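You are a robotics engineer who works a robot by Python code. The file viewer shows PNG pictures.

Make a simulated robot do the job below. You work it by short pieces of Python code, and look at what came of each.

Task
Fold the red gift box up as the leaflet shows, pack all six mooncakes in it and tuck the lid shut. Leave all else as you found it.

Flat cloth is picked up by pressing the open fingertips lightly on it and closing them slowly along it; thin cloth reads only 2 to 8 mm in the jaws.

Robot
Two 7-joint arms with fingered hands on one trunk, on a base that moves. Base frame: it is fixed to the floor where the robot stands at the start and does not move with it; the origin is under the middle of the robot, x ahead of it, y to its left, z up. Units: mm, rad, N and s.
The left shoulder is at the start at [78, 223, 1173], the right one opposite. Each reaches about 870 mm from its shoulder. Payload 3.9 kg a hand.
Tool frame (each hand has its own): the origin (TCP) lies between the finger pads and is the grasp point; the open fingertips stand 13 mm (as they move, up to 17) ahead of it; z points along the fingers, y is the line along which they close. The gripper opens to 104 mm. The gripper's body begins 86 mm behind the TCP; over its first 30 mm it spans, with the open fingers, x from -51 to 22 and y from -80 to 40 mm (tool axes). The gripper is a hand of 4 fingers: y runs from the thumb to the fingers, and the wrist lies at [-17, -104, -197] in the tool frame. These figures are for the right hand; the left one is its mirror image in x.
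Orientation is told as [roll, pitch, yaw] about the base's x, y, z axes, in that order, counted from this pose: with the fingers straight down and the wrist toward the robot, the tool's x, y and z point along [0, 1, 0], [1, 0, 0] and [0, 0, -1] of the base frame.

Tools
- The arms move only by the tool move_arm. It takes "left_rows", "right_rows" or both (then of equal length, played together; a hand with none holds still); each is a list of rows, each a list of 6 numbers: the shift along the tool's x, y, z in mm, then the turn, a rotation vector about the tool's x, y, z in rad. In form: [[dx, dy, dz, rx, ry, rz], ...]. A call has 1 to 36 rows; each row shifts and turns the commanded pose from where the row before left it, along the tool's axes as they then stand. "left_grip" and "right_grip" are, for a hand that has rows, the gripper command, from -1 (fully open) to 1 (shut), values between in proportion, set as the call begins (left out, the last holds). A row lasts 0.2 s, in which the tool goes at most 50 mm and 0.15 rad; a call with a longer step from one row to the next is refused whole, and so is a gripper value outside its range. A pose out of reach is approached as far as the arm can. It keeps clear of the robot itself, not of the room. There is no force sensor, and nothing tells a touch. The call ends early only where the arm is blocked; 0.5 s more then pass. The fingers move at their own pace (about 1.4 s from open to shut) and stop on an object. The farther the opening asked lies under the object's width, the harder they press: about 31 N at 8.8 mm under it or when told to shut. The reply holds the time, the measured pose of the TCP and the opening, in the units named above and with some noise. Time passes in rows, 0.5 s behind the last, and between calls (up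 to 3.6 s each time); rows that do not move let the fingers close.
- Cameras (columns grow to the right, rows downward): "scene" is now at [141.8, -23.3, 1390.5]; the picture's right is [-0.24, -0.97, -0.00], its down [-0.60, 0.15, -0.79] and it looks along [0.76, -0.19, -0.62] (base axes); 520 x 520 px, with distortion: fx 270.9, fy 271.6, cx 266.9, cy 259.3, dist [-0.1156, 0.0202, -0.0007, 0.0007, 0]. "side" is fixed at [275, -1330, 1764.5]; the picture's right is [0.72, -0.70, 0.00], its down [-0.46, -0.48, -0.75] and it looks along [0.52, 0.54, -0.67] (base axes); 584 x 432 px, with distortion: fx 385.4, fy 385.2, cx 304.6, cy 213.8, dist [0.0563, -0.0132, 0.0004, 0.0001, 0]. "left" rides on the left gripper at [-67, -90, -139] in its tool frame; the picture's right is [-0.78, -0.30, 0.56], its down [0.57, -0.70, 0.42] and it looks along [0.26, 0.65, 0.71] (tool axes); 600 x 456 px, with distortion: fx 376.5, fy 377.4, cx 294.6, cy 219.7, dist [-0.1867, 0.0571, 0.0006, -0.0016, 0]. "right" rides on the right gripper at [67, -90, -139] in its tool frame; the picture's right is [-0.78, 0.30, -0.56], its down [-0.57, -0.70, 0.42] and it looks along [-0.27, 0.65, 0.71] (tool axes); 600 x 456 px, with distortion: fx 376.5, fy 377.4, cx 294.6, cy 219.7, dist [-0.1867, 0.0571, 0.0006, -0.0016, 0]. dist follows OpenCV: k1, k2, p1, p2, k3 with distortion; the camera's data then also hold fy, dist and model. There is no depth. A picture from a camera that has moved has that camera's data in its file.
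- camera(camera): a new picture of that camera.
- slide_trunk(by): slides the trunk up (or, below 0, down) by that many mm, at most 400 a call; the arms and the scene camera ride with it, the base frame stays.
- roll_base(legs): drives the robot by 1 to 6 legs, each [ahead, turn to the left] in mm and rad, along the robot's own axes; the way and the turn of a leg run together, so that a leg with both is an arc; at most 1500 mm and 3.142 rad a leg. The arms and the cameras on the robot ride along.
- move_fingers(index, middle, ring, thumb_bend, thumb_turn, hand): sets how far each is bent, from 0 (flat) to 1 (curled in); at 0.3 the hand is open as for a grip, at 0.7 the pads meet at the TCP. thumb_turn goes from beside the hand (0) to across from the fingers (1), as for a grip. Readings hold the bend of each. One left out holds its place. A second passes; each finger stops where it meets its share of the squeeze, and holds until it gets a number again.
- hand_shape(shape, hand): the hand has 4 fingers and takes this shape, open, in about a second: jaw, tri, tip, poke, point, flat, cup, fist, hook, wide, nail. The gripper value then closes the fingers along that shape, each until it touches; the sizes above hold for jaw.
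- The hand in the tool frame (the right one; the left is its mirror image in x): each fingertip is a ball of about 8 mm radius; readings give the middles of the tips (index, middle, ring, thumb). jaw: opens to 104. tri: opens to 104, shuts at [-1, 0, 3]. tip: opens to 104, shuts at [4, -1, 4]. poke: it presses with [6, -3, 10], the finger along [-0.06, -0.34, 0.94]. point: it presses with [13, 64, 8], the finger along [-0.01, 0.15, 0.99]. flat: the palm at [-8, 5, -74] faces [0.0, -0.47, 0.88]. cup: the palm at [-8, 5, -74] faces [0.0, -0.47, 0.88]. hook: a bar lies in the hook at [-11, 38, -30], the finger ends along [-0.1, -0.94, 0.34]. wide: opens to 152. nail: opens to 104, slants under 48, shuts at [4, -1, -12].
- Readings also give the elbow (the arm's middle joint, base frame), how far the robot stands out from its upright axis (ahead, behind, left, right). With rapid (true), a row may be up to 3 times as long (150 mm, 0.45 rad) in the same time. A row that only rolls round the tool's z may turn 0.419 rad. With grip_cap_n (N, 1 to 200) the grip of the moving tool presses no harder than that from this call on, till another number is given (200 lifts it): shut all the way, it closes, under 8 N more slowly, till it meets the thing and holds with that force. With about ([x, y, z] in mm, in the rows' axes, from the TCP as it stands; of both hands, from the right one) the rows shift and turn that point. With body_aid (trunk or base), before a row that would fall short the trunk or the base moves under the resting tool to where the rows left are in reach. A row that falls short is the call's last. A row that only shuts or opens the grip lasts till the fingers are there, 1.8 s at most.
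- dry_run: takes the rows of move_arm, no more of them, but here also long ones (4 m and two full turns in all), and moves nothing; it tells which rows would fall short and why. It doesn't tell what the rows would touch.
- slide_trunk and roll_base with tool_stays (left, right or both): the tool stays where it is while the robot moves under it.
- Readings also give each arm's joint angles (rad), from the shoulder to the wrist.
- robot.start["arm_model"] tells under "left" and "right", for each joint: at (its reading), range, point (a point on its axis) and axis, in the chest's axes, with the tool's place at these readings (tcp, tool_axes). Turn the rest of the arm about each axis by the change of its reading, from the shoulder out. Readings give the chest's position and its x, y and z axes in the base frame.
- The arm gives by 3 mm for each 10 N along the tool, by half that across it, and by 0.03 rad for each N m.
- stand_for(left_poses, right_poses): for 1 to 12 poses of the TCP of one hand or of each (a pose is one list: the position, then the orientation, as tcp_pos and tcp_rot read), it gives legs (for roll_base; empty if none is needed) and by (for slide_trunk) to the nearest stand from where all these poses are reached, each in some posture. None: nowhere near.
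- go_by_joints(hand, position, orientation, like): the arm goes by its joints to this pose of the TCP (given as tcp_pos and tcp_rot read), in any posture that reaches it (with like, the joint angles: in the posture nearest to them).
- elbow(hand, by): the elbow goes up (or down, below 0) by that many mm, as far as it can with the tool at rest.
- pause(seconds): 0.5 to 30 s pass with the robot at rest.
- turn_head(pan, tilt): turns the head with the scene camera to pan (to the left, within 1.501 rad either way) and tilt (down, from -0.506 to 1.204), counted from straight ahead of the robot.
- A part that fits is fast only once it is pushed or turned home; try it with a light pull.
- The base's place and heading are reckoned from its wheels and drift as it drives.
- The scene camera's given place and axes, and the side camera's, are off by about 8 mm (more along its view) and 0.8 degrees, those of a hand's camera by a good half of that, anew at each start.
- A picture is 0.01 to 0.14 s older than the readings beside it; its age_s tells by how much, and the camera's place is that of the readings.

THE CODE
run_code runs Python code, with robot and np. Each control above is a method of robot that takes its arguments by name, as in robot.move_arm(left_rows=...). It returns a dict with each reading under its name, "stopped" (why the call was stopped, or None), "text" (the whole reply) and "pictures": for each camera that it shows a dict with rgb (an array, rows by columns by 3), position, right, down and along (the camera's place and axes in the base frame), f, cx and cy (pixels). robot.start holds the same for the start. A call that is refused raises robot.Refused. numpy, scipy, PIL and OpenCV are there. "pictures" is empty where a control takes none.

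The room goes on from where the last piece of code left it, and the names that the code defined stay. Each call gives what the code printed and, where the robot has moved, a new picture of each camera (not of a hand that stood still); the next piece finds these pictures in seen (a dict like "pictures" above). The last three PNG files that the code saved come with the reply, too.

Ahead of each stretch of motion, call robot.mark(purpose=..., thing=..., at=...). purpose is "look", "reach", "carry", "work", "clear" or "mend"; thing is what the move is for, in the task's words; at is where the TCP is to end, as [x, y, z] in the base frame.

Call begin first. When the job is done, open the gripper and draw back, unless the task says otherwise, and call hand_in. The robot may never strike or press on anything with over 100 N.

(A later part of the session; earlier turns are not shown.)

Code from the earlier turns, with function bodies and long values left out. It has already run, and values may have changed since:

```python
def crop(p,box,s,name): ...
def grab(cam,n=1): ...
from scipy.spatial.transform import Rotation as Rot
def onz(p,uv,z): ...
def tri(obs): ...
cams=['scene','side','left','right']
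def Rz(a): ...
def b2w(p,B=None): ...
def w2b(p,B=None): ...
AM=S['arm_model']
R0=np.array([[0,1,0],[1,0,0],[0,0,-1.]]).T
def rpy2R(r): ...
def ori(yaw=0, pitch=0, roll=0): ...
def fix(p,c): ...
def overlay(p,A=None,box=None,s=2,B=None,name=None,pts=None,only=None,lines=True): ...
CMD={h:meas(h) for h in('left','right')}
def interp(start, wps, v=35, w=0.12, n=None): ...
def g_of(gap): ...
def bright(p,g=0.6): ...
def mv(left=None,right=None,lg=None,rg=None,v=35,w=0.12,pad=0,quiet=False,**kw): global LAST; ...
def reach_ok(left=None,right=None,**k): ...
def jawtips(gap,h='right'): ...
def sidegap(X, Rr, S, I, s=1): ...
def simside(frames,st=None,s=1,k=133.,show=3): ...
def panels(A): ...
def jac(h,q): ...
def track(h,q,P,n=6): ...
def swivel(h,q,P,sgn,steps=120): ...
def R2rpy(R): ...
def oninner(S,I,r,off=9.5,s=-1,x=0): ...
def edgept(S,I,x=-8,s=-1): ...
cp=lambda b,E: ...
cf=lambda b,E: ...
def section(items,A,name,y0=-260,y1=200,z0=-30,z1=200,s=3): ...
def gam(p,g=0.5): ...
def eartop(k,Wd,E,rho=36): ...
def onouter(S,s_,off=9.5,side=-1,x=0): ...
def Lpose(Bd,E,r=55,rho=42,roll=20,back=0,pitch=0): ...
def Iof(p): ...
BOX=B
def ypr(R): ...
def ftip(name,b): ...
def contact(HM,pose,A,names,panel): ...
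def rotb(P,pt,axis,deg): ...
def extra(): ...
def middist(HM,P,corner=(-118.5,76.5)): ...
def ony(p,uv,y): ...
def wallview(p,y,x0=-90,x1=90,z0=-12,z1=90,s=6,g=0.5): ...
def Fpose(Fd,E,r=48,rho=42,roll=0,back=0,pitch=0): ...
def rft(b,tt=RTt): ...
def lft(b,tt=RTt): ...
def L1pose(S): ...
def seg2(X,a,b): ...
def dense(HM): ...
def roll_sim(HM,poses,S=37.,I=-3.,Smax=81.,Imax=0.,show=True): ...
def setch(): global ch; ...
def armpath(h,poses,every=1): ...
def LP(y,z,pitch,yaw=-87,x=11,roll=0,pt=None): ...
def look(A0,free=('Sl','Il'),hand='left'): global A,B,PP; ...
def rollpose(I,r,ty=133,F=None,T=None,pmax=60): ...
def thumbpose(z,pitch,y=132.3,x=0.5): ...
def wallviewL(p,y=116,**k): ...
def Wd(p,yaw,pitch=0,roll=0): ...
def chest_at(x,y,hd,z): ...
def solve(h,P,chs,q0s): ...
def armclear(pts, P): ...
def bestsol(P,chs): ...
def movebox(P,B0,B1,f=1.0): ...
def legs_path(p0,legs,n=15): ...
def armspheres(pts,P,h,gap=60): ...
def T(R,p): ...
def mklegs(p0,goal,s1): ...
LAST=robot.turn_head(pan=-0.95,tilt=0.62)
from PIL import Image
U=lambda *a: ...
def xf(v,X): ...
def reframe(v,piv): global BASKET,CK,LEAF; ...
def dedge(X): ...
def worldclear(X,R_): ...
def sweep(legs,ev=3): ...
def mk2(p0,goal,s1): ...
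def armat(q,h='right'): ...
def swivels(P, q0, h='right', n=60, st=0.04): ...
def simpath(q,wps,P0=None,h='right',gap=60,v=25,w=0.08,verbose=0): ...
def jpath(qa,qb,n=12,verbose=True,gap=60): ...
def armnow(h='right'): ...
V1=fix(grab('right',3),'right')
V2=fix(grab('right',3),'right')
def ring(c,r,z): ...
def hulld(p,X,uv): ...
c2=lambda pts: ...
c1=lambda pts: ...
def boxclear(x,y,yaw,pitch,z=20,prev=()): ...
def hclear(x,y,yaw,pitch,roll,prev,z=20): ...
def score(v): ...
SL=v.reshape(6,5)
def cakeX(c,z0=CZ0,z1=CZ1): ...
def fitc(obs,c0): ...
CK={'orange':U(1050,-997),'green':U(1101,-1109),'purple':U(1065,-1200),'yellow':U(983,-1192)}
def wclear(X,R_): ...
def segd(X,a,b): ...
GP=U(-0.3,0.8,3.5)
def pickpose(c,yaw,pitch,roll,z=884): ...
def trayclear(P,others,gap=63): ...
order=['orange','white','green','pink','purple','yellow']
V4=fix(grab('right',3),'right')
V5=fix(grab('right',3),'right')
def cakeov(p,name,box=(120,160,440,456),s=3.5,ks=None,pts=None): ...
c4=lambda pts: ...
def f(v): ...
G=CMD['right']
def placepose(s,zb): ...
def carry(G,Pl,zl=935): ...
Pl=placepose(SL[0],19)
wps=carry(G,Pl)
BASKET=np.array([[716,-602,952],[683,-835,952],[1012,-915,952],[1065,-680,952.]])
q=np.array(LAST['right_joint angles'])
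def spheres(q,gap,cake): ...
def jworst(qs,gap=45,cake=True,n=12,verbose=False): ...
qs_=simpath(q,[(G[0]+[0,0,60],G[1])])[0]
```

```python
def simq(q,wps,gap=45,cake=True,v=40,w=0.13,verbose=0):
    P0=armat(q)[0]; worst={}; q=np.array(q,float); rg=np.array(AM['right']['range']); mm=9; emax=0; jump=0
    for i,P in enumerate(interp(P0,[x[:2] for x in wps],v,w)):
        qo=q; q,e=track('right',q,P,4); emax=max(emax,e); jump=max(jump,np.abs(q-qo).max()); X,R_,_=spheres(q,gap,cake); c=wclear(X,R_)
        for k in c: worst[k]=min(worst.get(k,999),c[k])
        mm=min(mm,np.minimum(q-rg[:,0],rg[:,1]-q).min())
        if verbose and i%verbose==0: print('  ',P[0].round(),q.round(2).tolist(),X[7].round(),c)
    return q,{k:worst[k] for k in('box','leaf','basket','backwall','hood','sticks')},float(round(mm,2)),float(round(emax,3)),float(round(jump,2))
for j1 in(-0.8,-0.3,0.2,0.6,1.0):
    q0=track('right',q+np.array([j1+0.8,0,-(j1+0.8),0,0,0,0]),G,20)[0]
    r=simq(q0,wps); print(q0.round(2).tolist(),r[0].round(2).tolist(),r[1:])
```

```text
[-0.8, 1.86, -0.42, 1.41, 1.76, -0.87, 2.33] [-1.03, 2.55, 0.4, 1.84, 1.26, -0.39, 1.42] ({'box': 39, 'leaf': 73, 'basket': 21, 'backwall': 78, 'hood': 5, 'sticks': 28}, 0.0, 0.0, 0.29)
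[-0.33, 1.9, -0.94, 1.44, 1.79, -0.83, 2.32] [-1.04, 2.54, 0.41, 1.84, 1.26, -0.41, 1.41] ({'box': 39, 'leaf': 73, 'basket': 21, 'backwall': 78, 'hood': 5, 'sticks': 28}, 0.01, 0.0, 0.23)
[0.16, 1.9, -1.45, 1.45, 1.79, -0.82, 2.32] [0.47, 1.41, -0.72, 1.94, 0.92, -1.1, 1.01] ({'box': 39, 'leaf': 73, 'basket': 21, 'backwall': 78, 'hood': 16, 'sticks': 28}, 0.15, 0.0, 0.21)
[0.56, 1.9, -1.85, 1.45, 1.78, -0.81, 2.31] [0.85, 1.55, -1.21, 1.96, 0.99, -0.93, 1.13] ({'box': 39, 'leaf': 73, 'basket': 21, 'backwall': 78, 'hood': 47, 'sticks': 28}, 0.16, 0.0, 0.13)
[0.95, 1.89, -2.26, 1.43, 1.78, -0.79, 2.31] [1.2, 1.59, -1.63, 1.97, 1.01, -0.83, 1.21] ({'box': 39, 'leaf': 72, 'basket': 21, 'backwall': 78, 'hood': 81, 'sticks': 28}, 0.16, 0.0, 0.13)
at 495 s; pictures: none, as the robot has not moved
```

```python
L1=(G[0]+[0,0,35],G[1]); q1=simq(q,[L1],v=10)[0]; print(q1.round(2))
for L2 in((G[0]+[-5,25,75],G[1]),(G[0]+[-10,45,105],G[1])):
    fam=swivels(L2,simq(q1,[L2],v=10)[0],n=80,st=0.05); q2=min(fam,key=lambda f:abs(f[0]-0.85)); print(q2.round(2).tolist(),len(fam))
    print(jworst([q1,q2],n=8,verbose=True))
    y0=ypr(G[1])+[np.degrees(BOX['th']),0,0]; y1=ypr(Pl[1])+[np.degrees(BOX['th']),0,0]; o=lambda t:ori(*(y0+(y1-y0)*t))
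    rest=[(U(1025,-915,1022),o(0.15),40),(U(915,-765,1045),o(0.5),48),(U(745,-640,1055),o(0.88),48),(Pl[0]+U(12,-40,160),o(1),45),(Pl[0]+[0,0,100],Pl[1],35)]
    print(simq(q2,rest+[Pl]))
```

```text
[-0.9  2.1 -0.5  1.5  2.  -0.8  2.2]
[0.86, 2.1, -1.93, 1.58, 1.68, -1.03, 2.3] 79
0.0 [ 1047. -1002.   925.] 5 [ 760. -979. 1382.] {'box': 386, 'leaf': 87, 'basket': 50, 'counter': 38, 'backwall': 78, 'hood': 113, 'sticks': 279}
0.12 [1055. -994.  939.] 4 [ 759. -982. 1389.] {'box': 382, 'leaf': 97, 'basket': 46, 'counter': 53, 'backwall': 74, 'hood': 107, 'sticks': 283}
0.25 [1060. -989.  953.] 4 [ 758. -987. 1394.] {'box': 381, 'leaf': 106, 'basket': 46, 'counter': 66, 'backwall': 70, 'hood': 101, 'sticks': 289}
0.38 [1064. -985.  964.] 3 [ 757. -993. 1399.] {'box': 381, 'leaf': 113, 'basket': 47, 'counter': 77, 'backwall': 68, 'hood': 96, 'sticks': 294}
0.5 [1065. -984.  971.] 3 [  756. -1000.  1402.] {'box': 381, 'leaf': 117, 'basket': 49, 'counter': 85, 'backwall': 67, 'hood': 93, 'sticks': 297}
0.62 [1063. -983.  976.] 3 [  755. -1008.  1403.] {'box': 382, 'leaf': 118, 'basket': 49, 'counter': 89, 'backwall': 68, 'hood': 92, 'sticks': 299}
0.75 [1059. -983.  976.] 4 [  755. -1016.  1402.] {'box': 380, 'leaf': 117, 'basket': 46, 'counter': 89, 'backwall': 70, 'hood': 93, 'sticks': 298}
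0.88 [1052. -981.  972.] 4 [  755. -1024.  1399.] {'box': 377, 'leaf': 113, 'basket': 39, 'counter': 86, 'backwall': 75, 'hood': 96, 'sticks': 293}
1.0 [1042. -977.  965.] 5 [  756. -1032.  1394.] {'box': 370, 'leaf': 107, 'basket': 29, 'counter': 78, 'backwall': 81, 'hood': 101, 'sticks': 285}
({'box': 370, 'leaf': 87, 'basket': 29, 'counter': 38, 'backwall': 67, 'hood': 92, 'sticks': 279}, 5)
(array([ 0.9,  1.4, -1.5,  1.8,  0.8, -0.7,  1.3]), {'box': 10, 'leaf': 117, 'basket': 23, 'backwall': 98, 'hood': 67, 'sticks': 37}, 0.19, 0.0, 0.11)
[0.85, 2.16, -1.82, 1.62, 1.66, -1.13, 2.3] 93
0.0 [ 1047. -1002.   925.] 5 [ 760. -979. 1382.] {'box': 386, 'leaf': 87, 'basket': 50, 'counter': 38, 'backwall': 78, 'hood': 113, 'sticks': 279}
0.12 [1052. -988.  941.] 5 [ 758. -980. 1390.] {'box': 376, 'leaf': 100, 'basket': 40, 'counter': 54, 'backwall': 75, 'hood': 105, 'sticks': 280}
0.25 [1057. -977.  957.] 4 [ 756. -984. 1398.] {'box': 370, 'leaf': 112, 'basket': 36, 'counter': 71, 'backwall': 73, 'hood': 98, 'sticks': 284}
0.38 [1059. -970.  972.] 3 [ 754. -990. 1404.] {'box': 367, 'leaf': 122, 'basket': 36, 'counter': 86, 'backwall': 72, 'hood': 91, 'sticks': 289}
0.5 [1060. -965.  985.] 3 [ 752. -998. 1409.] {'box': 367, 'leaf': 130, 'basket': 40, 'counter': 99, 'backwall': 72, 'hood': 86, 'sticks': 294}
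0.62 [1059. -963.  994.] 3 [  751. -1008.  1412.] {'box': 367, 'leaf': 134, 'basket': 44, 'counter': 108, 'backwall': 72, 'hood': 83, 'sticks': 298}
0.75 [1054. -962.  999.] 4 [  750. -1018.  1412.] {'box': 367, 'leaf': 135, 'basket': 45, 'counter': 113, 'backwall': 75, 'hood': 83, 'sticks': 300}
0.88 [1047. -960.  999.] 4 [  750. -1029.  1410.] {'box': 365, 'leaf': 133, 'basket': 42, 'counter': 113, 'backwall': 79, 'hood': 85, 'sticks': 298}
1.0 [1037. -957.  995.] 5 [  751. -1040.  1405.] {'box': 360, 'leaf': 128, 'basket': 33, 'counter': 108, 'backwall': 85, 'hood': 91, 'sticks': 291}
({'box': 360, 'leaf': 87, 'basket': 33, 'counter': 38, 'backwall': 72, 'hood': 83, 'sticks': 279}, 5)
(array([ 0.9,  1.4, -1.5,  1.8,  0.8, -0.7,  1.3]), {'box': 10, 'leaf': 132, 'basket': 33, 'backwall': 100, 'hood': 64, 'sticks': 37}, 0.19, 0.0, 0.11)
at 495 s; pictures: none, as the robot has not moved
```

```python
robot.mark(purpose='carry',thing='orange mooncake',at=Pl[0].tolist())
VG=fix(grab('right',2),'right')
mv(right=[(G[0]+[0,0,12],G[1],6),(L1[0],L1[1],14)],quiet=True); q=armnow(); print(LAST['right_fingertips'])
VL=fix(grab('right',2),'right')
a=Image.fromarray(np.hstack([VG['rgb'][190:400,210:400],VL['rgb'][190:400,210:400]])); a.resize((a.width*3,a.height*3),Image.LANCZOS).save('a.png')
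```

```text
right [ 1047.3 -1001.5   923.5] [-0.86, 2.05, -0.5, 1.46, 2.01, -0.78, 2.24] elbow [761.8, -979.5, 1383.1] gap 44.9 {'box': 385, 'leaf': 86, 'basket': 50, 'counter': 42, 'backwall': 78, 'hood': 114, 'sticks': 278}
[[10.0, 30.9, 4.2], [-10.8, 29.7, 4.1], [-31.7, 24.3, 0.9], [-0.3, -31.9, 3.9]]
at 497 s; pictures: scene, right, side, a.png
```

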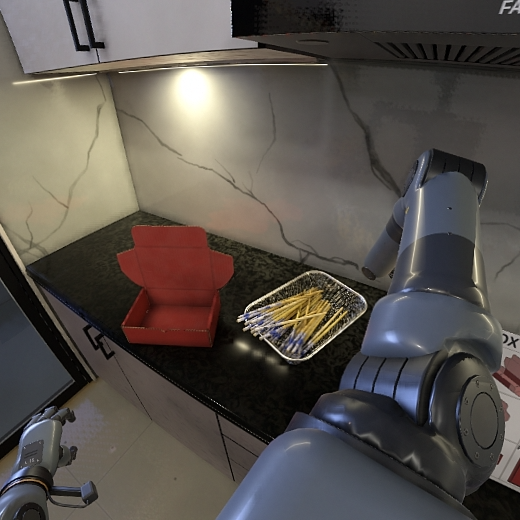

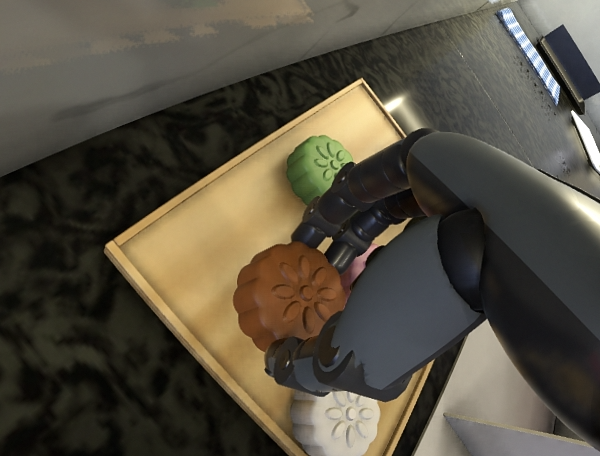

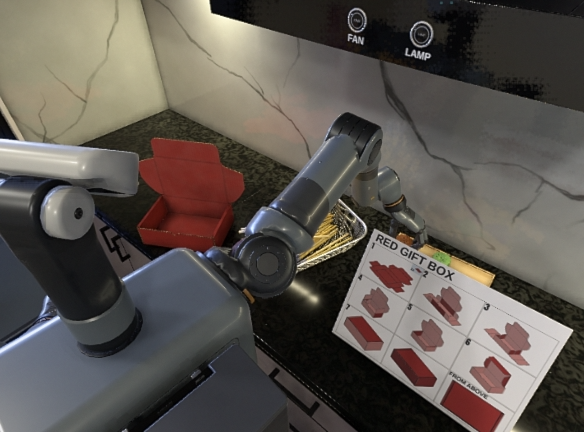

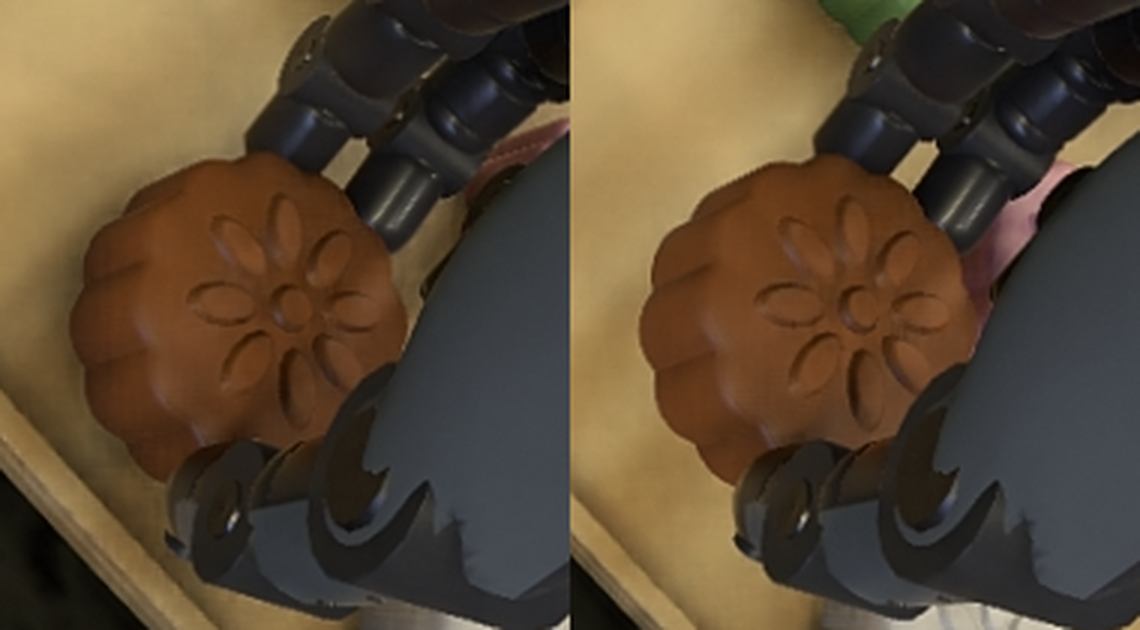

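```python
def R2rpy(R): return Rot.from_matrix(R@R0.T).as_euler('xyz')
assert np.allclose(rpy2R(R2rpy(L2[1])),L2[1])
LAST=robot.go_by_joints(hand='right',position=L2[0].tolist(),orientation=R2rpy(L2[1]).tolist(),like=q2.tolist()); CMD['right']=L2; print(LAST['stopped'],LAST['clock']); q=armnow()
r=simq(q,rest+[Pl]); print(r)
assert r[2]>0.1 and r[1]['hood']>40 and abs(LAST['right_finger_gap']-45)<3
assert reach_ok(right=rest,w=0.14)
pred=simq(q,rest[:2])[0]
mv(right=rest[:2],w=0.14,quiet=True); print(pred.round(2).tolist()); q=armnow(); print(simq(q,rest[2:]+[Pl]))
```

```text
None 500.3
right [1037.3 -957.8  994.9] [0.78, 2.15, -1.76, 1.62, 1.69, -1.12, 2.29] elbow [751.9, -1036.9, 1406.0] gap 43.8 {'box': 360, 'leaf': 131, 'basket': 34, 'counter': 114, 'backwall': 83, 'hood': 87, 'sticks': 292}
(array([ 0.8,  1.4, -1.4,  1.8,  0.8, -0.8,  1.3]), {'box': 10, 'leaf': 135, 'basket': 33, 'backwall': 99, 'hood': 57, 'sticks': 37}, 0.19, 0.0, 0.12)
[0.84, 2.31, -1.52, 2.14, 1.2, -0.93, 1.81]
right [ 915.5 -765.  1043.1] [0.84, 2.3, -1.53, 2.14, 1.2, -0.92, 1.81] elbow [731.4, -1060.2, 1431.8] gap 43.8 {'box': 190, 'leaf': 187, 'basket': 70, 'counter': 161, 'backwall': 192, 'hood': 61, 'sticks': 130}
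(array([ 0.8,  1.4, -1.4,  1.8,  0.8, -0.8,  1.3]), {'box': 10, 'leaf': 151, 'basket': 63, 'backwall': 210, 'hood': 61, 'sticks': 37}, 0.19, 0.0, 0.12)
at 503 s; pictures: scene, right, side
```

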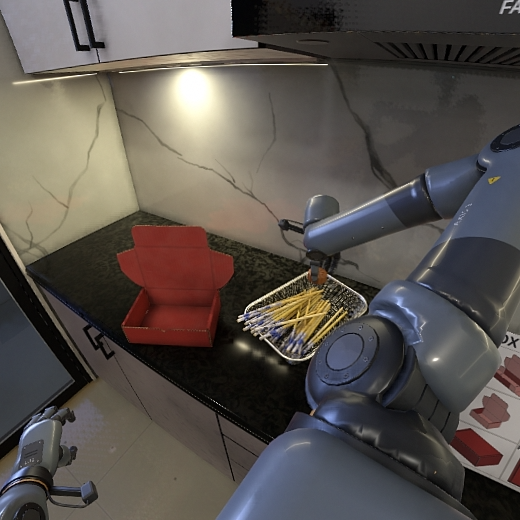

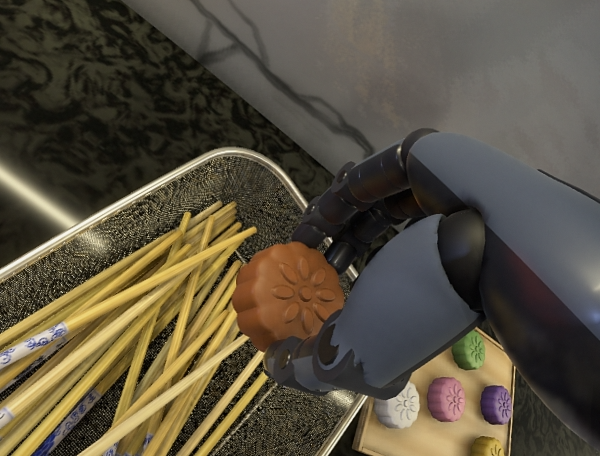

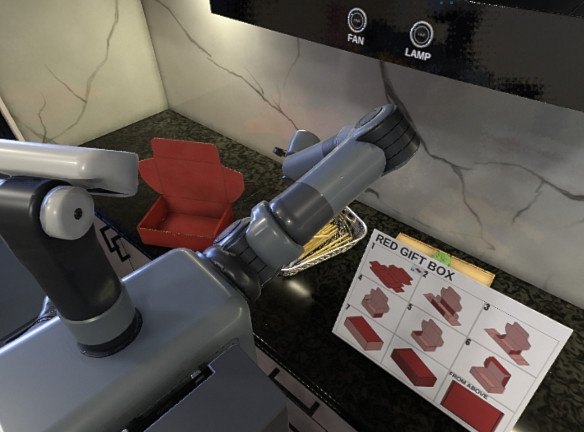

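```python
V6=fix(grab('right',2),'right')
mv(right=rest[2:],w=0.14,quiet=True); q=armnow(); print(CMD['right'][0])
PP={c:fix(grab(c,2),c) for c in cams}
overlay(bright(PP['right']),s=2,name='a.png'); overlay(bright(PP['left']),s=2,name='b.png')
```

```text
right [ 662.2 -515.6  982. ] [0.97, 1.57, -1.35, 1.98, 1.0, -0.9, 1.17] elbow [763.2, -897.6, 1317.6] gap 44.4 {'box': 43, 'leaf': 176, 'basket': 81, 'counter': 100, 'backwall': 357, 'hood': 179, 'sticks': 77}
[ 663.2 -514.1  984.6]
at 506 s; pictures: scene, right, side, a.png, b.png
```

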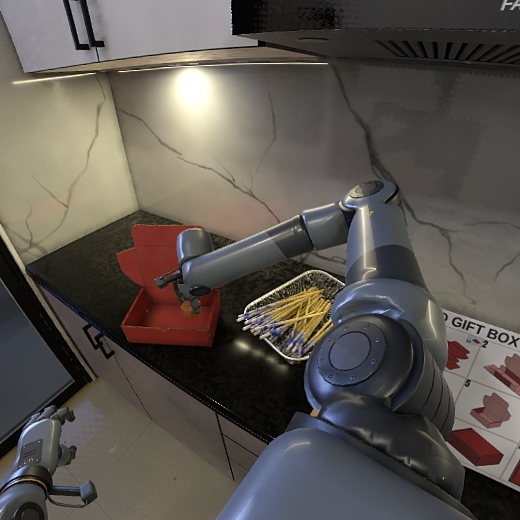

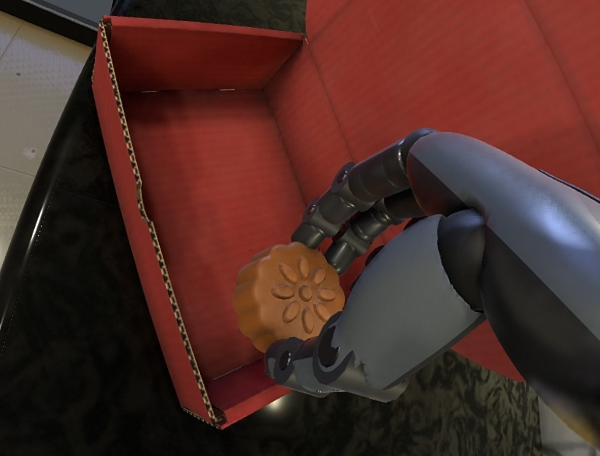

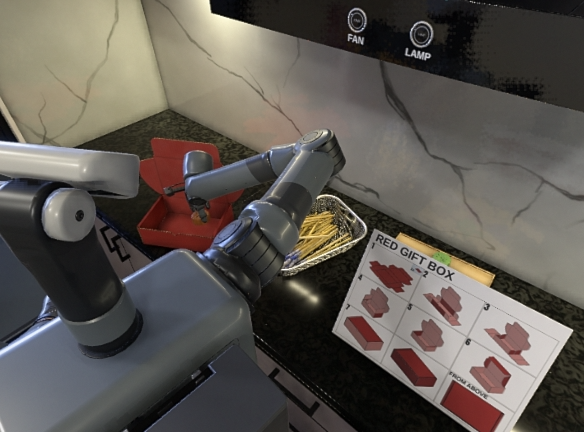

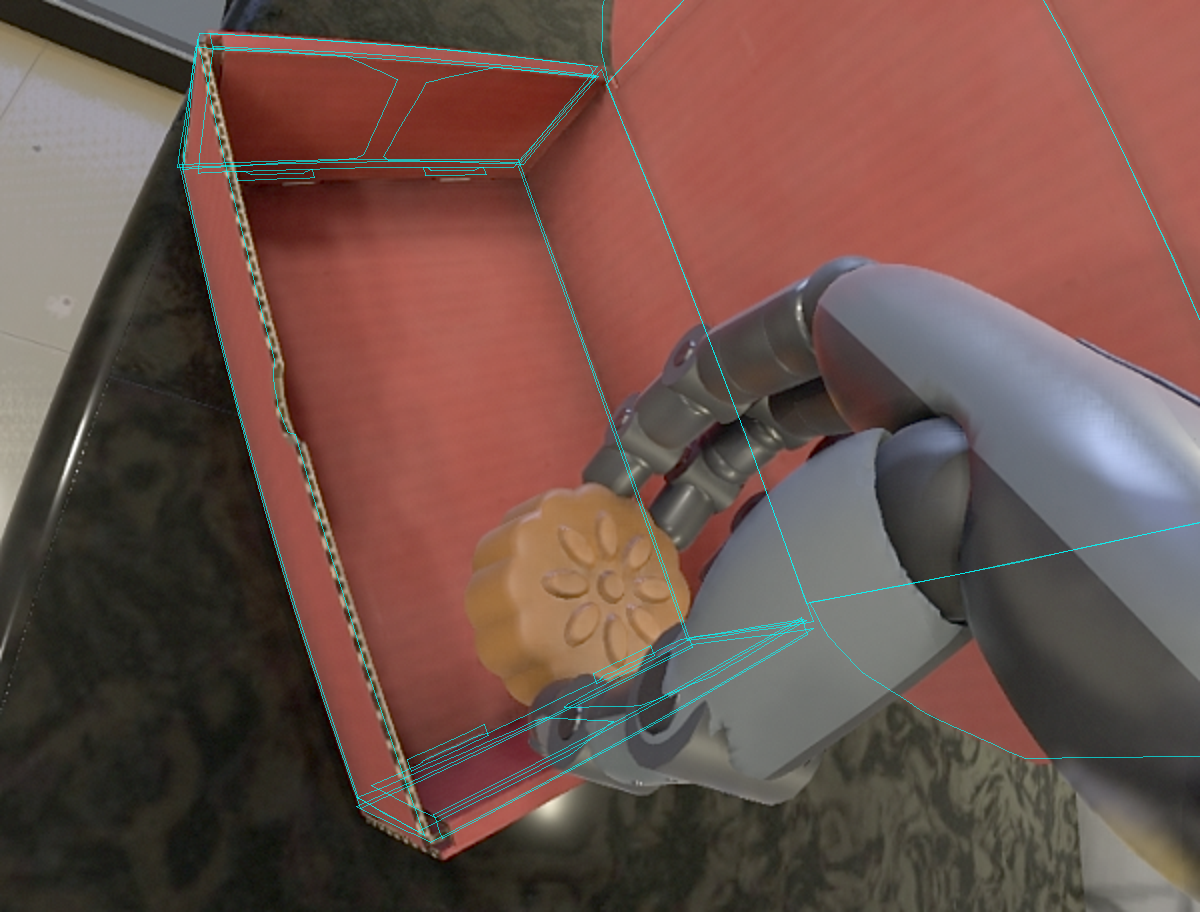

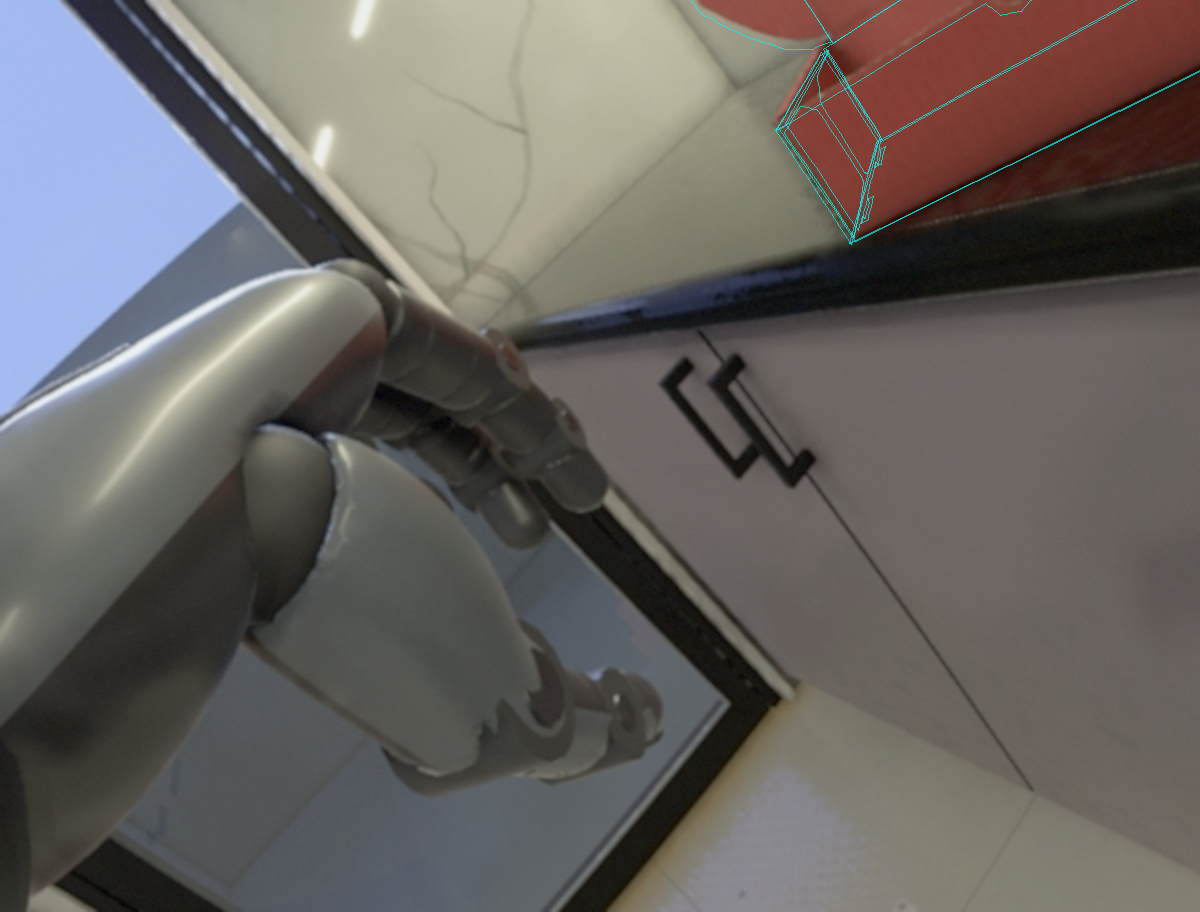

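```python
BOX['c']=BOX['c']+Rz(BOX['th'])@U(1,-2,0)
Pl=placepose(SL[0],22.5)
mv(right=[(Pl[0]+[0,0,22],Pl[1],27),(Pl[0]+[0,0,6],Pl[1],12),(Pl[0],Pl[1],5)],quiet=True); q=armnow(); print(CMD['right'][0],LAST['right_fingertips'])
VP=fix(grab('right',2),'right')
a=Image.fromarray(np.hstack([VL['rgb'][190:400,210:400],VP['rgb'][190:400,210:400]])); a.resize((a.width*3,a.height*3),Image.LANCZOS).save('a.png')
overlay(bright(VP),s=2,name='b.png')
```

```text
right [ 665.1 -513.6  888.1] [0.82, 1.41, -1.39, 1.81, 0.79, -0.78, 1.27] elbow [759.0, -878.2, 1267.9] gap 44.4 {'box': 12, 'leaf': 152, 'basket': 64, 'counter': 6, 'backwall': 362, 'hood': 224, 'sticks': 45}
[ 665.1 -515.2  888.1] [[10.0, 30.9, 4.2], [-10.7, 28.5, 3.4], [-31.7, 24.3, 0.9], [0.1, -32.4, 3.0]]
at 508 s; pictures: scene, right, side, a.png, b.png
```

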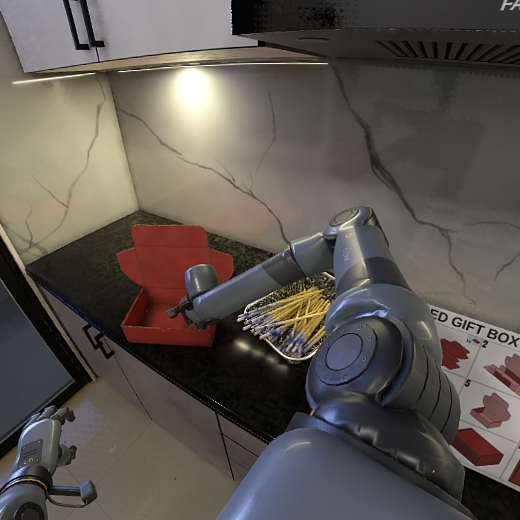

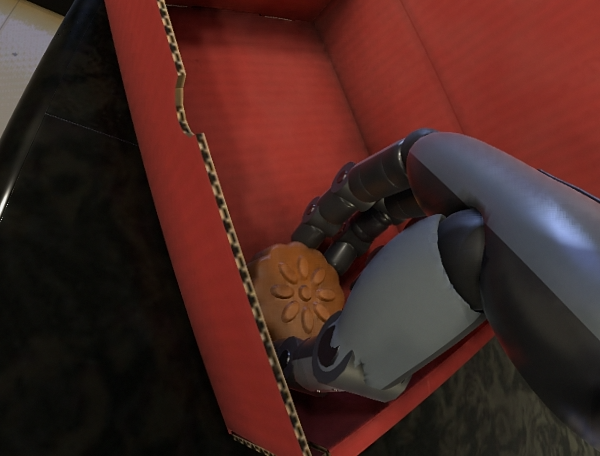

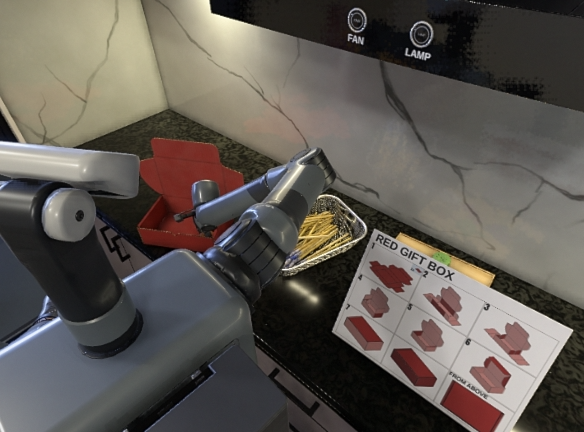

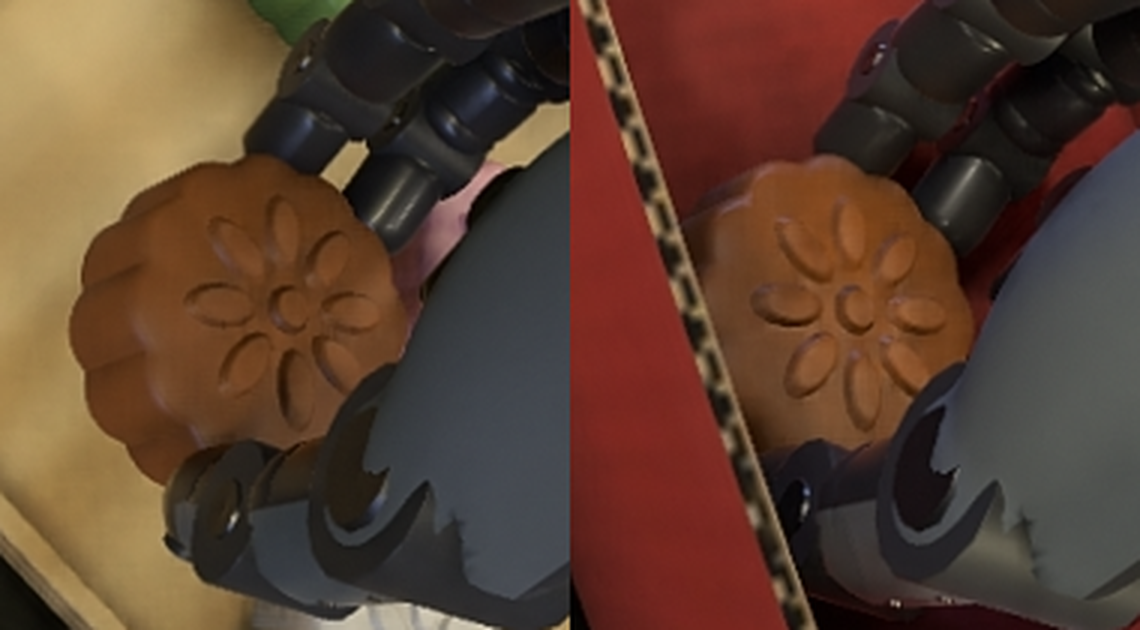

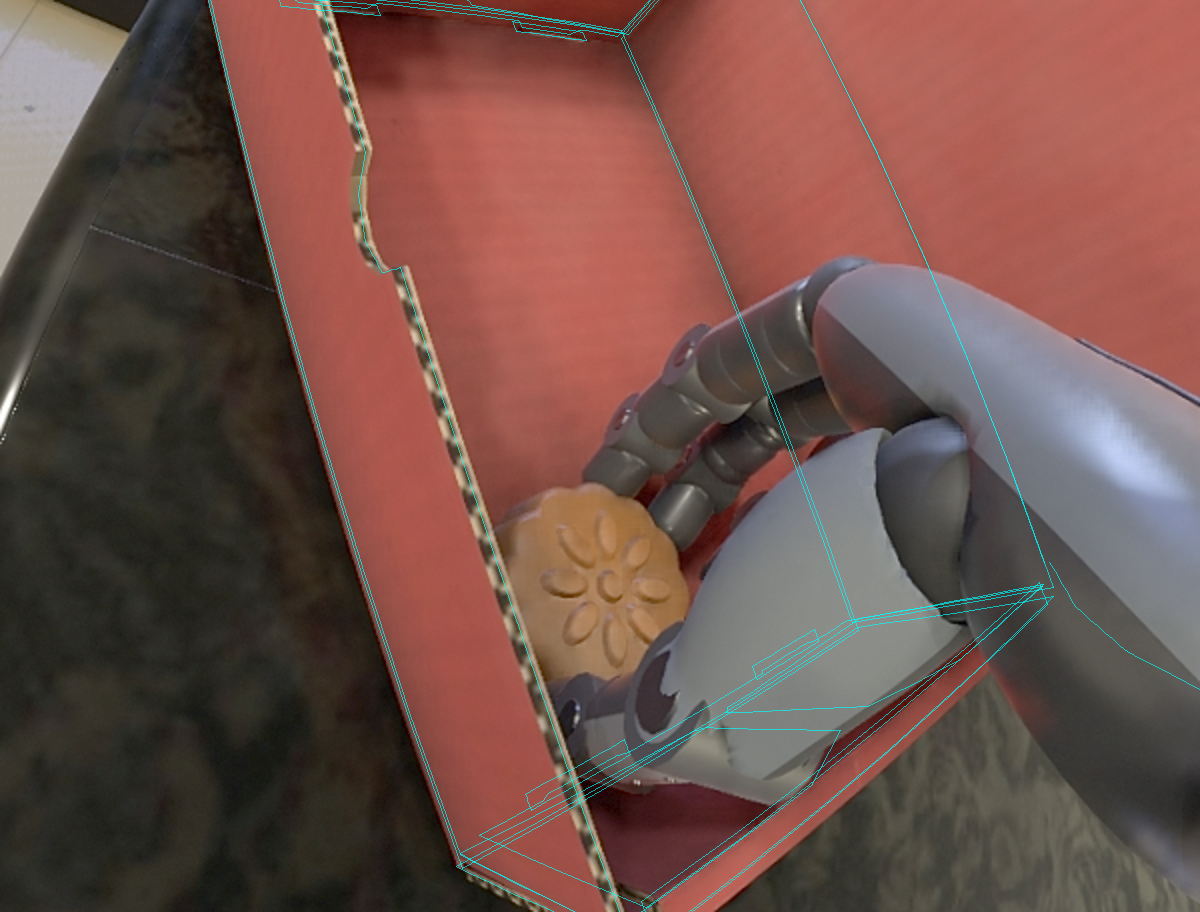

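```python
robot.mark(purpose='clear',thing='orange mooncake',at=(Pl[0]+[0,0,100]).tolist())
mv(right=[(Pl[0]-[0,0,1],Pl[1])],rg=g_of(55),pad=1,quiet=True); q=armnow(); print(LAST['right_fingertips'])
VR=fix(grab('right',2),'right')
a=Image.fromarray(np.hstack([VP['rgb'][190:400,210:400],VR['rgb'][190:400,210:400]])); a.resize((a.width*3,a.height*3),Image.LANCZOS).save('a.png')
def wy(R): return ypr(R)+[np.degrees(BOX['th']),0,0]
def route(G,Pl,zh=45):
    # from over the cake to over its place
    y0=wy(G[1]); y1=wy(Pl[1]); o=lambda t:ori(*(y0+(y1-y0)*t)); d=np.clip((-G[0][1]-960)*0.45,0,200)
    ent=b2w(U(min(w2b(Pl[0])[0],10)-10,np.clip(w2b(Pl[0])[1]-35,-110,-30),180))
    return [(G[0]+[0,0,zh],G[1],30),(U(G[0][0]*0.6+1035*0.4,G[0][1]+20+d,992),o(0.04),42),(U(1025,-915,1022),o(0.15),48),(U(915,-765,1045),o(0.48),48),(U(745,-640,1055),o(0.85),48),(ent,o(1),48),(Pl[0]+[0,0,95],Pl[1],40)]
def back(Pl,G,zh=45):
    r=route(G,Pl,zh)[::-1]; return [(w[0],w[1],48) for w in r[:-1]]+[(r[-1][0],r[-1][1],35)]
for yw in(-85,-75,-60):
    G2=pickpose(CK['white'],yw,-5,-14,884); r=simq(q,back(Pl,G2)+[G2],gap=60,cake=False); print(yw,trayclear(G2,order[2:],58),r[0].round(2).tolist(),r[1:])
    P2=placepose(SL[1],22); r2=simq(r[0],route(G2,P2)+[P2]); print('    ',r2[0].round(2).tolist(),r2[1:])
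```

```text
right [ 665.3 -515.2  885.4] [0.82, 1.41, -1.39, 1.8, 0.79, -0.77, 1.27] elbow [757.5, -878.3, 1264.5] gap 51.2 {'box': 9, 'leaf': 151, 'basket': 63, 'counter': 3, 'backwall': 362, 'hood': 225, 'sticks': 44}
[[10.3, 33.8, 4.6], [-11.9, 33.4, 3.7], [-32.3, 28.3, -0.4], [-0.9, -35.1, 2.7]]
-85 (3, 12) [-0.92, 1.06, 0.39, 1.99, 1.13, -1.83, -2.98] ({'box': 7, 'leaf': -2, 'basket': -2, 'backwall': 49, 'hood': 84, 'sticks': 42}, 0.02, 0.38, 1.25)
     [0.55, 1.23, -0.8, 1.47, 1.55, -0.79, -0.92] ({'box': 13, 'leaf': 1, 'basket': 1, 'backwall': 88, 'hood': 77, 'sticks': 15}, 0.01, 0.481, 1.33)
-75 (2, 10) [0.66, 1.93, -1.87, 1.54, 1.94, -1.04, 2.29] ({'box': 7, 'leaf': 56, 'basket': 32, 'backwall': 91, 'hood': 74, 'sticks': 40}, 0.19, 0.0, 0.12)
     [0.86, 1.34, -1.27, 1.48, 1.8, -0.6, -0.95] ({'box': 13, 'leaf': 58, 'basket': 31, 'backwall': 95, 'hood': 57, 'sticks': 15}, 0.19, 0.0, 0.19)
-60 (1, 5) [1.12, 2.12, -1.7, 2.22, 1.7, -1.66, -3.0] ({'box': 7, 'leaf': 89, 'basket': 35, 'backwall': 75, 'hood': 86, 'sticks': 42}, 0.0, 0.556, 0.3)
     [0.75, 1.32, -1.11, 1.48, 1.72, -0.66, -0.93] ({'box': 13, 'leaf': -10, 'basket': 0, 'backwall': 102, 'hood': 88, 'sticks': 15}, 0.0, 0.617, 1.29)
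at 509 s; pictures: scene, right, side, a.png
```

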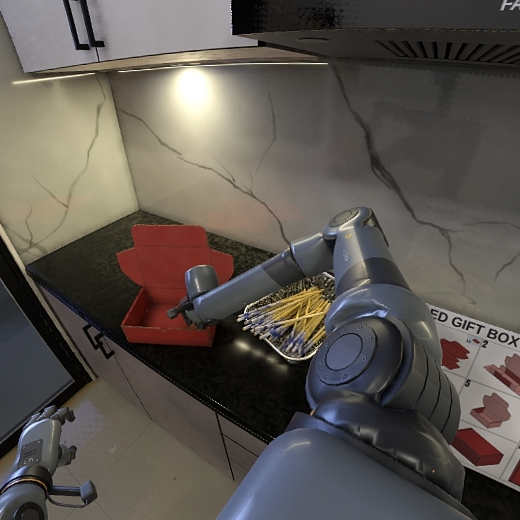

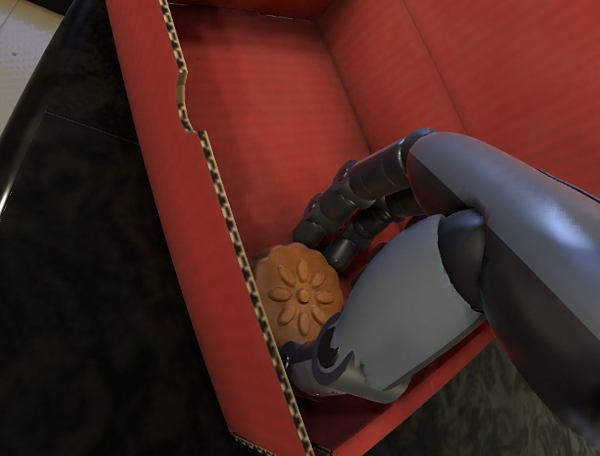

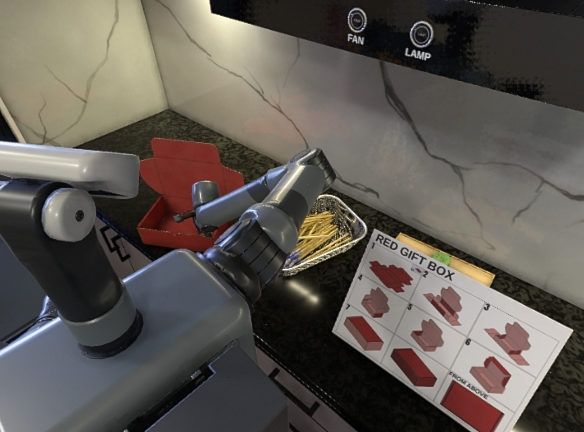

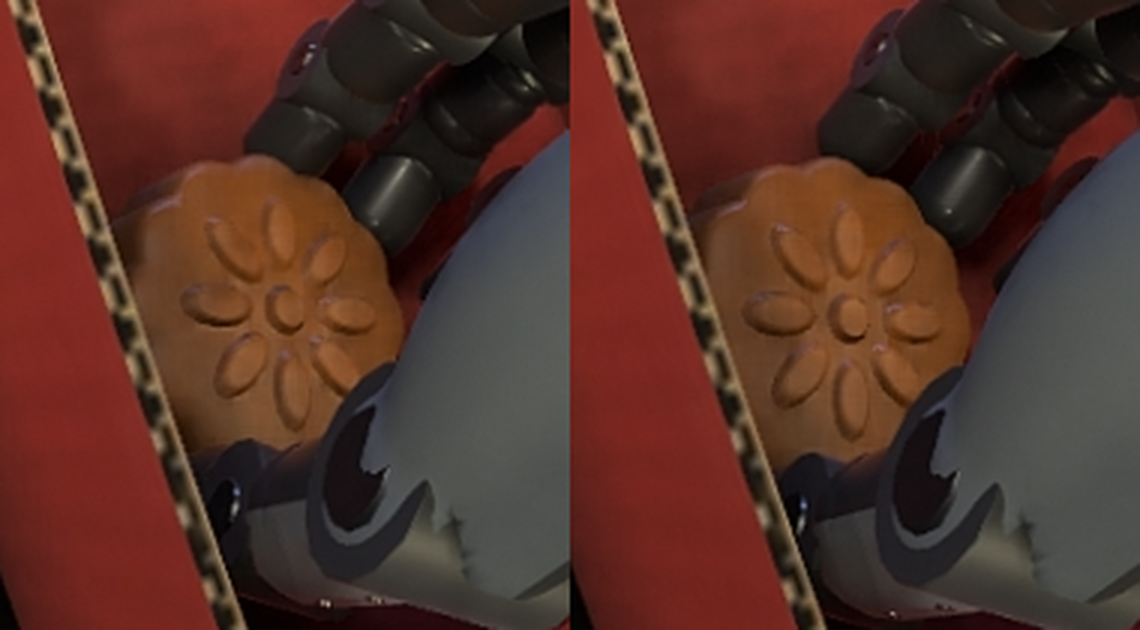

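```python
def wy(R):
    r,p,y=np.degrees(R2rpy(R)); return U(y+360*(y<-130),-p,r)
G2=pickpose(CK['white'],-78,-5,-14,883); bk=back(Pl,G2)
r=simq(q,bk+[G2],gap=60,cake=False); print(trayclear(G2,order[2:],58),r)
assert r[2]>0.1 and r[3]<0.01 and reach_ok(right=bk,w=0.14)
robot.mark(purpose='reach',thing='white mooncake',at=G2[0].tolist())
mv(right=[(Pl[0]+[0,0,30],Pl[1],15)]+bk,rg=g_of(59),w=0.14,quiet=True); q=armnow(); print(CMD['right'][0])
V7=fix(grab('right',3),'right'); cakeov(V7,'a.png',ks=order[1:],box=(160,100,480,400))
```

```text
(2, 12) (array([ 0.7,  1.9, -1.9,  1.5,  2. , -1.1,  2.3]), {'box': 7, 'leaf': 53, 'basket': 31, 'backwall': 86, 'hood': 75, 'sticks': 41}, 0.19, 0.0, 0.11)
right [  974.3 -1001.4   930.3] [0.62, 2.04, -1.77, 1.58, 1.96, -1.14, 2.29] elbow [762.1, -1013.6, 1387.4] gap 58.7 {'box': 363, 'leaf': 62, 'basket': 46, 'counter': 49, 'backwall': 99, 'hood': 108, 'sticks': 262}
[  972.5 -1004.3   931.4]
at 515 s; pictures: scene, right, side, a.png
```

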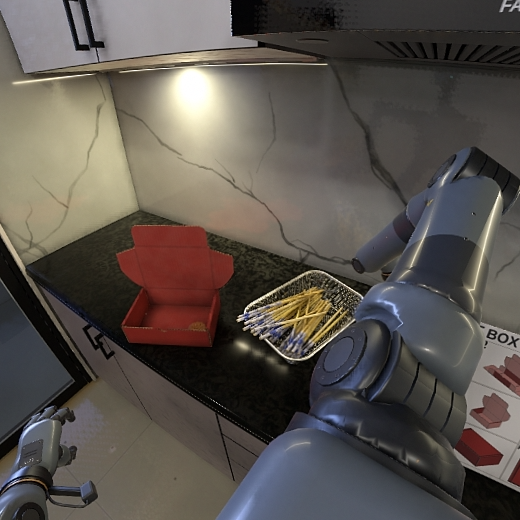

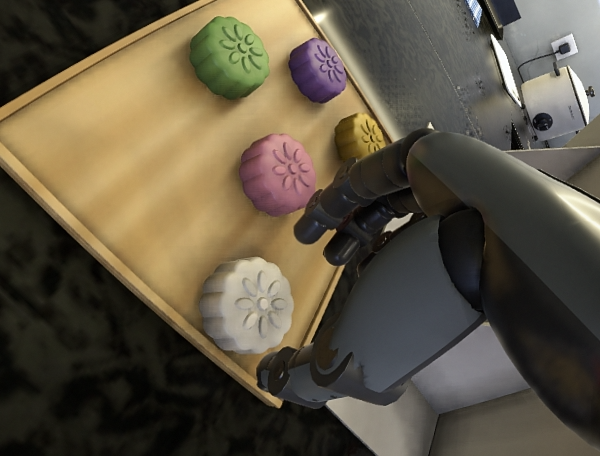

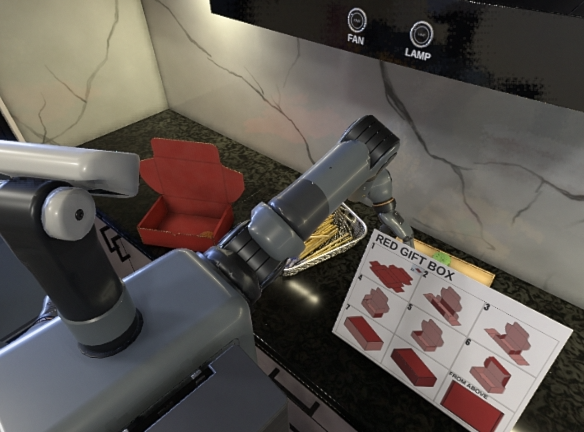

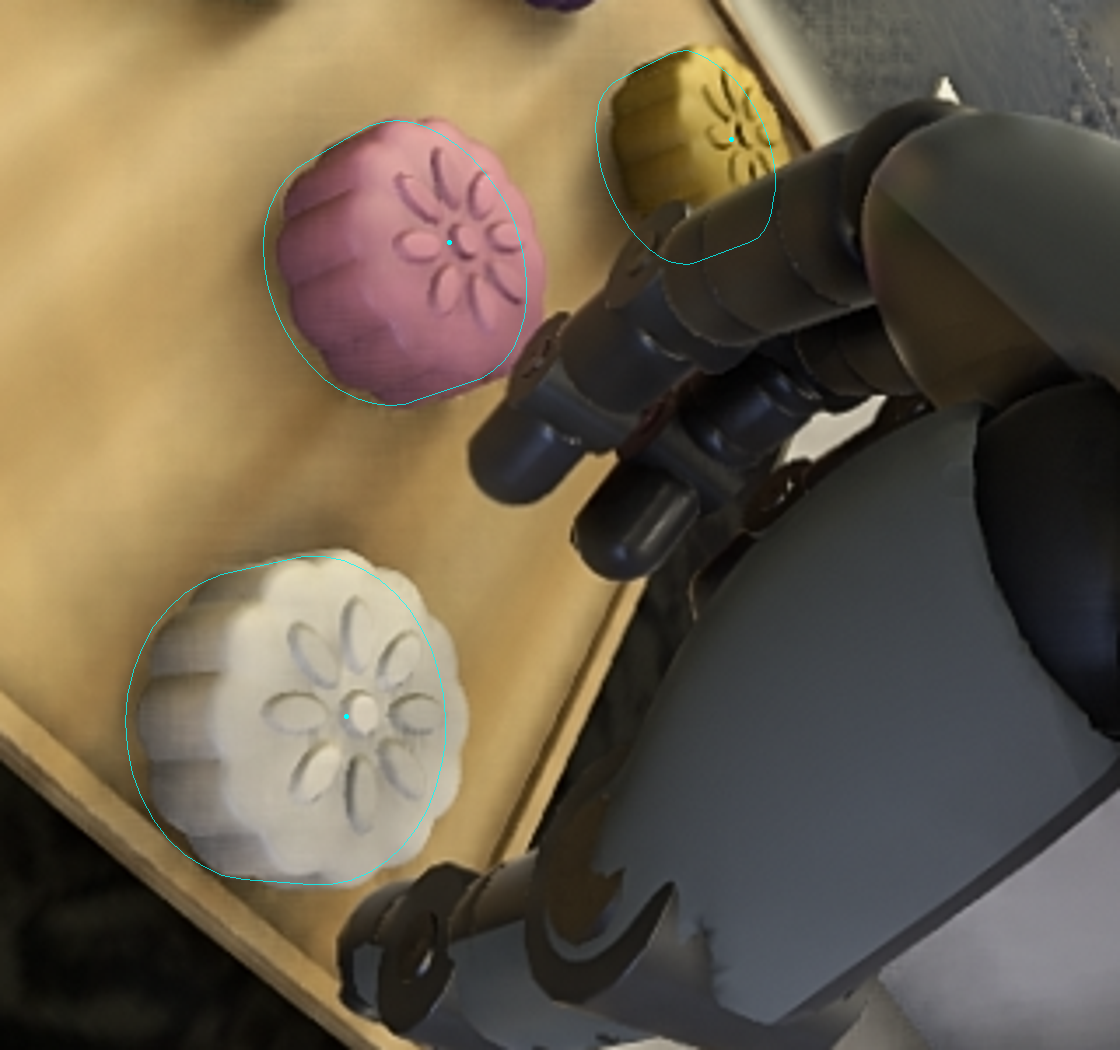

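```python
c7=lambda u:np.array(u,float)/3.5+[160,100]-0.5
crop(V7,(180,0,400,120),5,'a.png'); crop(V6,(360,320,520,456),6,'b.png')
print('white',tri([(V4,c4([(576,869)])[0]),(V5,c4([(757,876)])[0]),(V7,c7((362,712)))]))
print('pink',tri([(V4,c4([(693,489)])[0]),(V7,c7((466,241)))]))
print('green',tri([(V4,c4([(566,158)])[0]),(V5,c4([(712,57)])[0]),(V7,U(242,48.5))]))
print('yellow',tri([(V1,c1([(968,587)])[0]),(V7,c7((743,136)))]))
print('purple',tri([(V2,c2([(822,158)])[0]),(V7,U(328,62.5))]))
for k,u in(('white',c7((362,712))),('pink',c7((466,241))),('green',U(242,48.5)),('yellow',c7((743,136))),('purple',U(328,62.5))): print(k,CK[k],onz(V7,u,895),onz(V7,u,897))
```

```text
white (array([  975.3, -1001.5,   902.1]), [array([ 0.1, -0.6]), array([0.9, 1. ]), array([-1.2, -0.2])])
pink (array([ 1014.7, -1081.6,   899.2]), [array([0.8, 0.8]), array([-1.1, -1. ])])
green (array([ 1096.4, -1110.4,   893.5]), [array([1.3, 0.9]), array([ 0.3, -0.4]), array([-2.1, -0.8])])
yellow (array([  982.8, -1189. ,   898.5]), [array([ 0.7, -0.4]), array([-0.9,  1. ])])
purple (array([ 1058.7, -1263.3,   857.1]), [array([1.7, 0.6]), array([-2.4, -1. ])])
white [  971.5 -1005. ] [[  970.8 -1006.5   895. ]] [[  971.8 -1005.2   897. ]]
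pink [ 1014. -1085.] [[ 1012.5 -1086.7   895. ]] [[ 1013.1 -1084.5   897. ]]
green [ 1096.7 -1109. ] [[ 1095.  -1109.8   895. ]] [[ 1094.5 -1107.3   897. ]]
yellow [  982. -1195.] [[  981.  -1197.5   895. ]] [[  982.  -1193.9   897. ]]
purple [ 1062. -1202.] [[ 1056.8 -1198.    895. ]] [[ 1056.8 -1194.3   897. ]]
at 515 s; pictures: a.png, b.png
```

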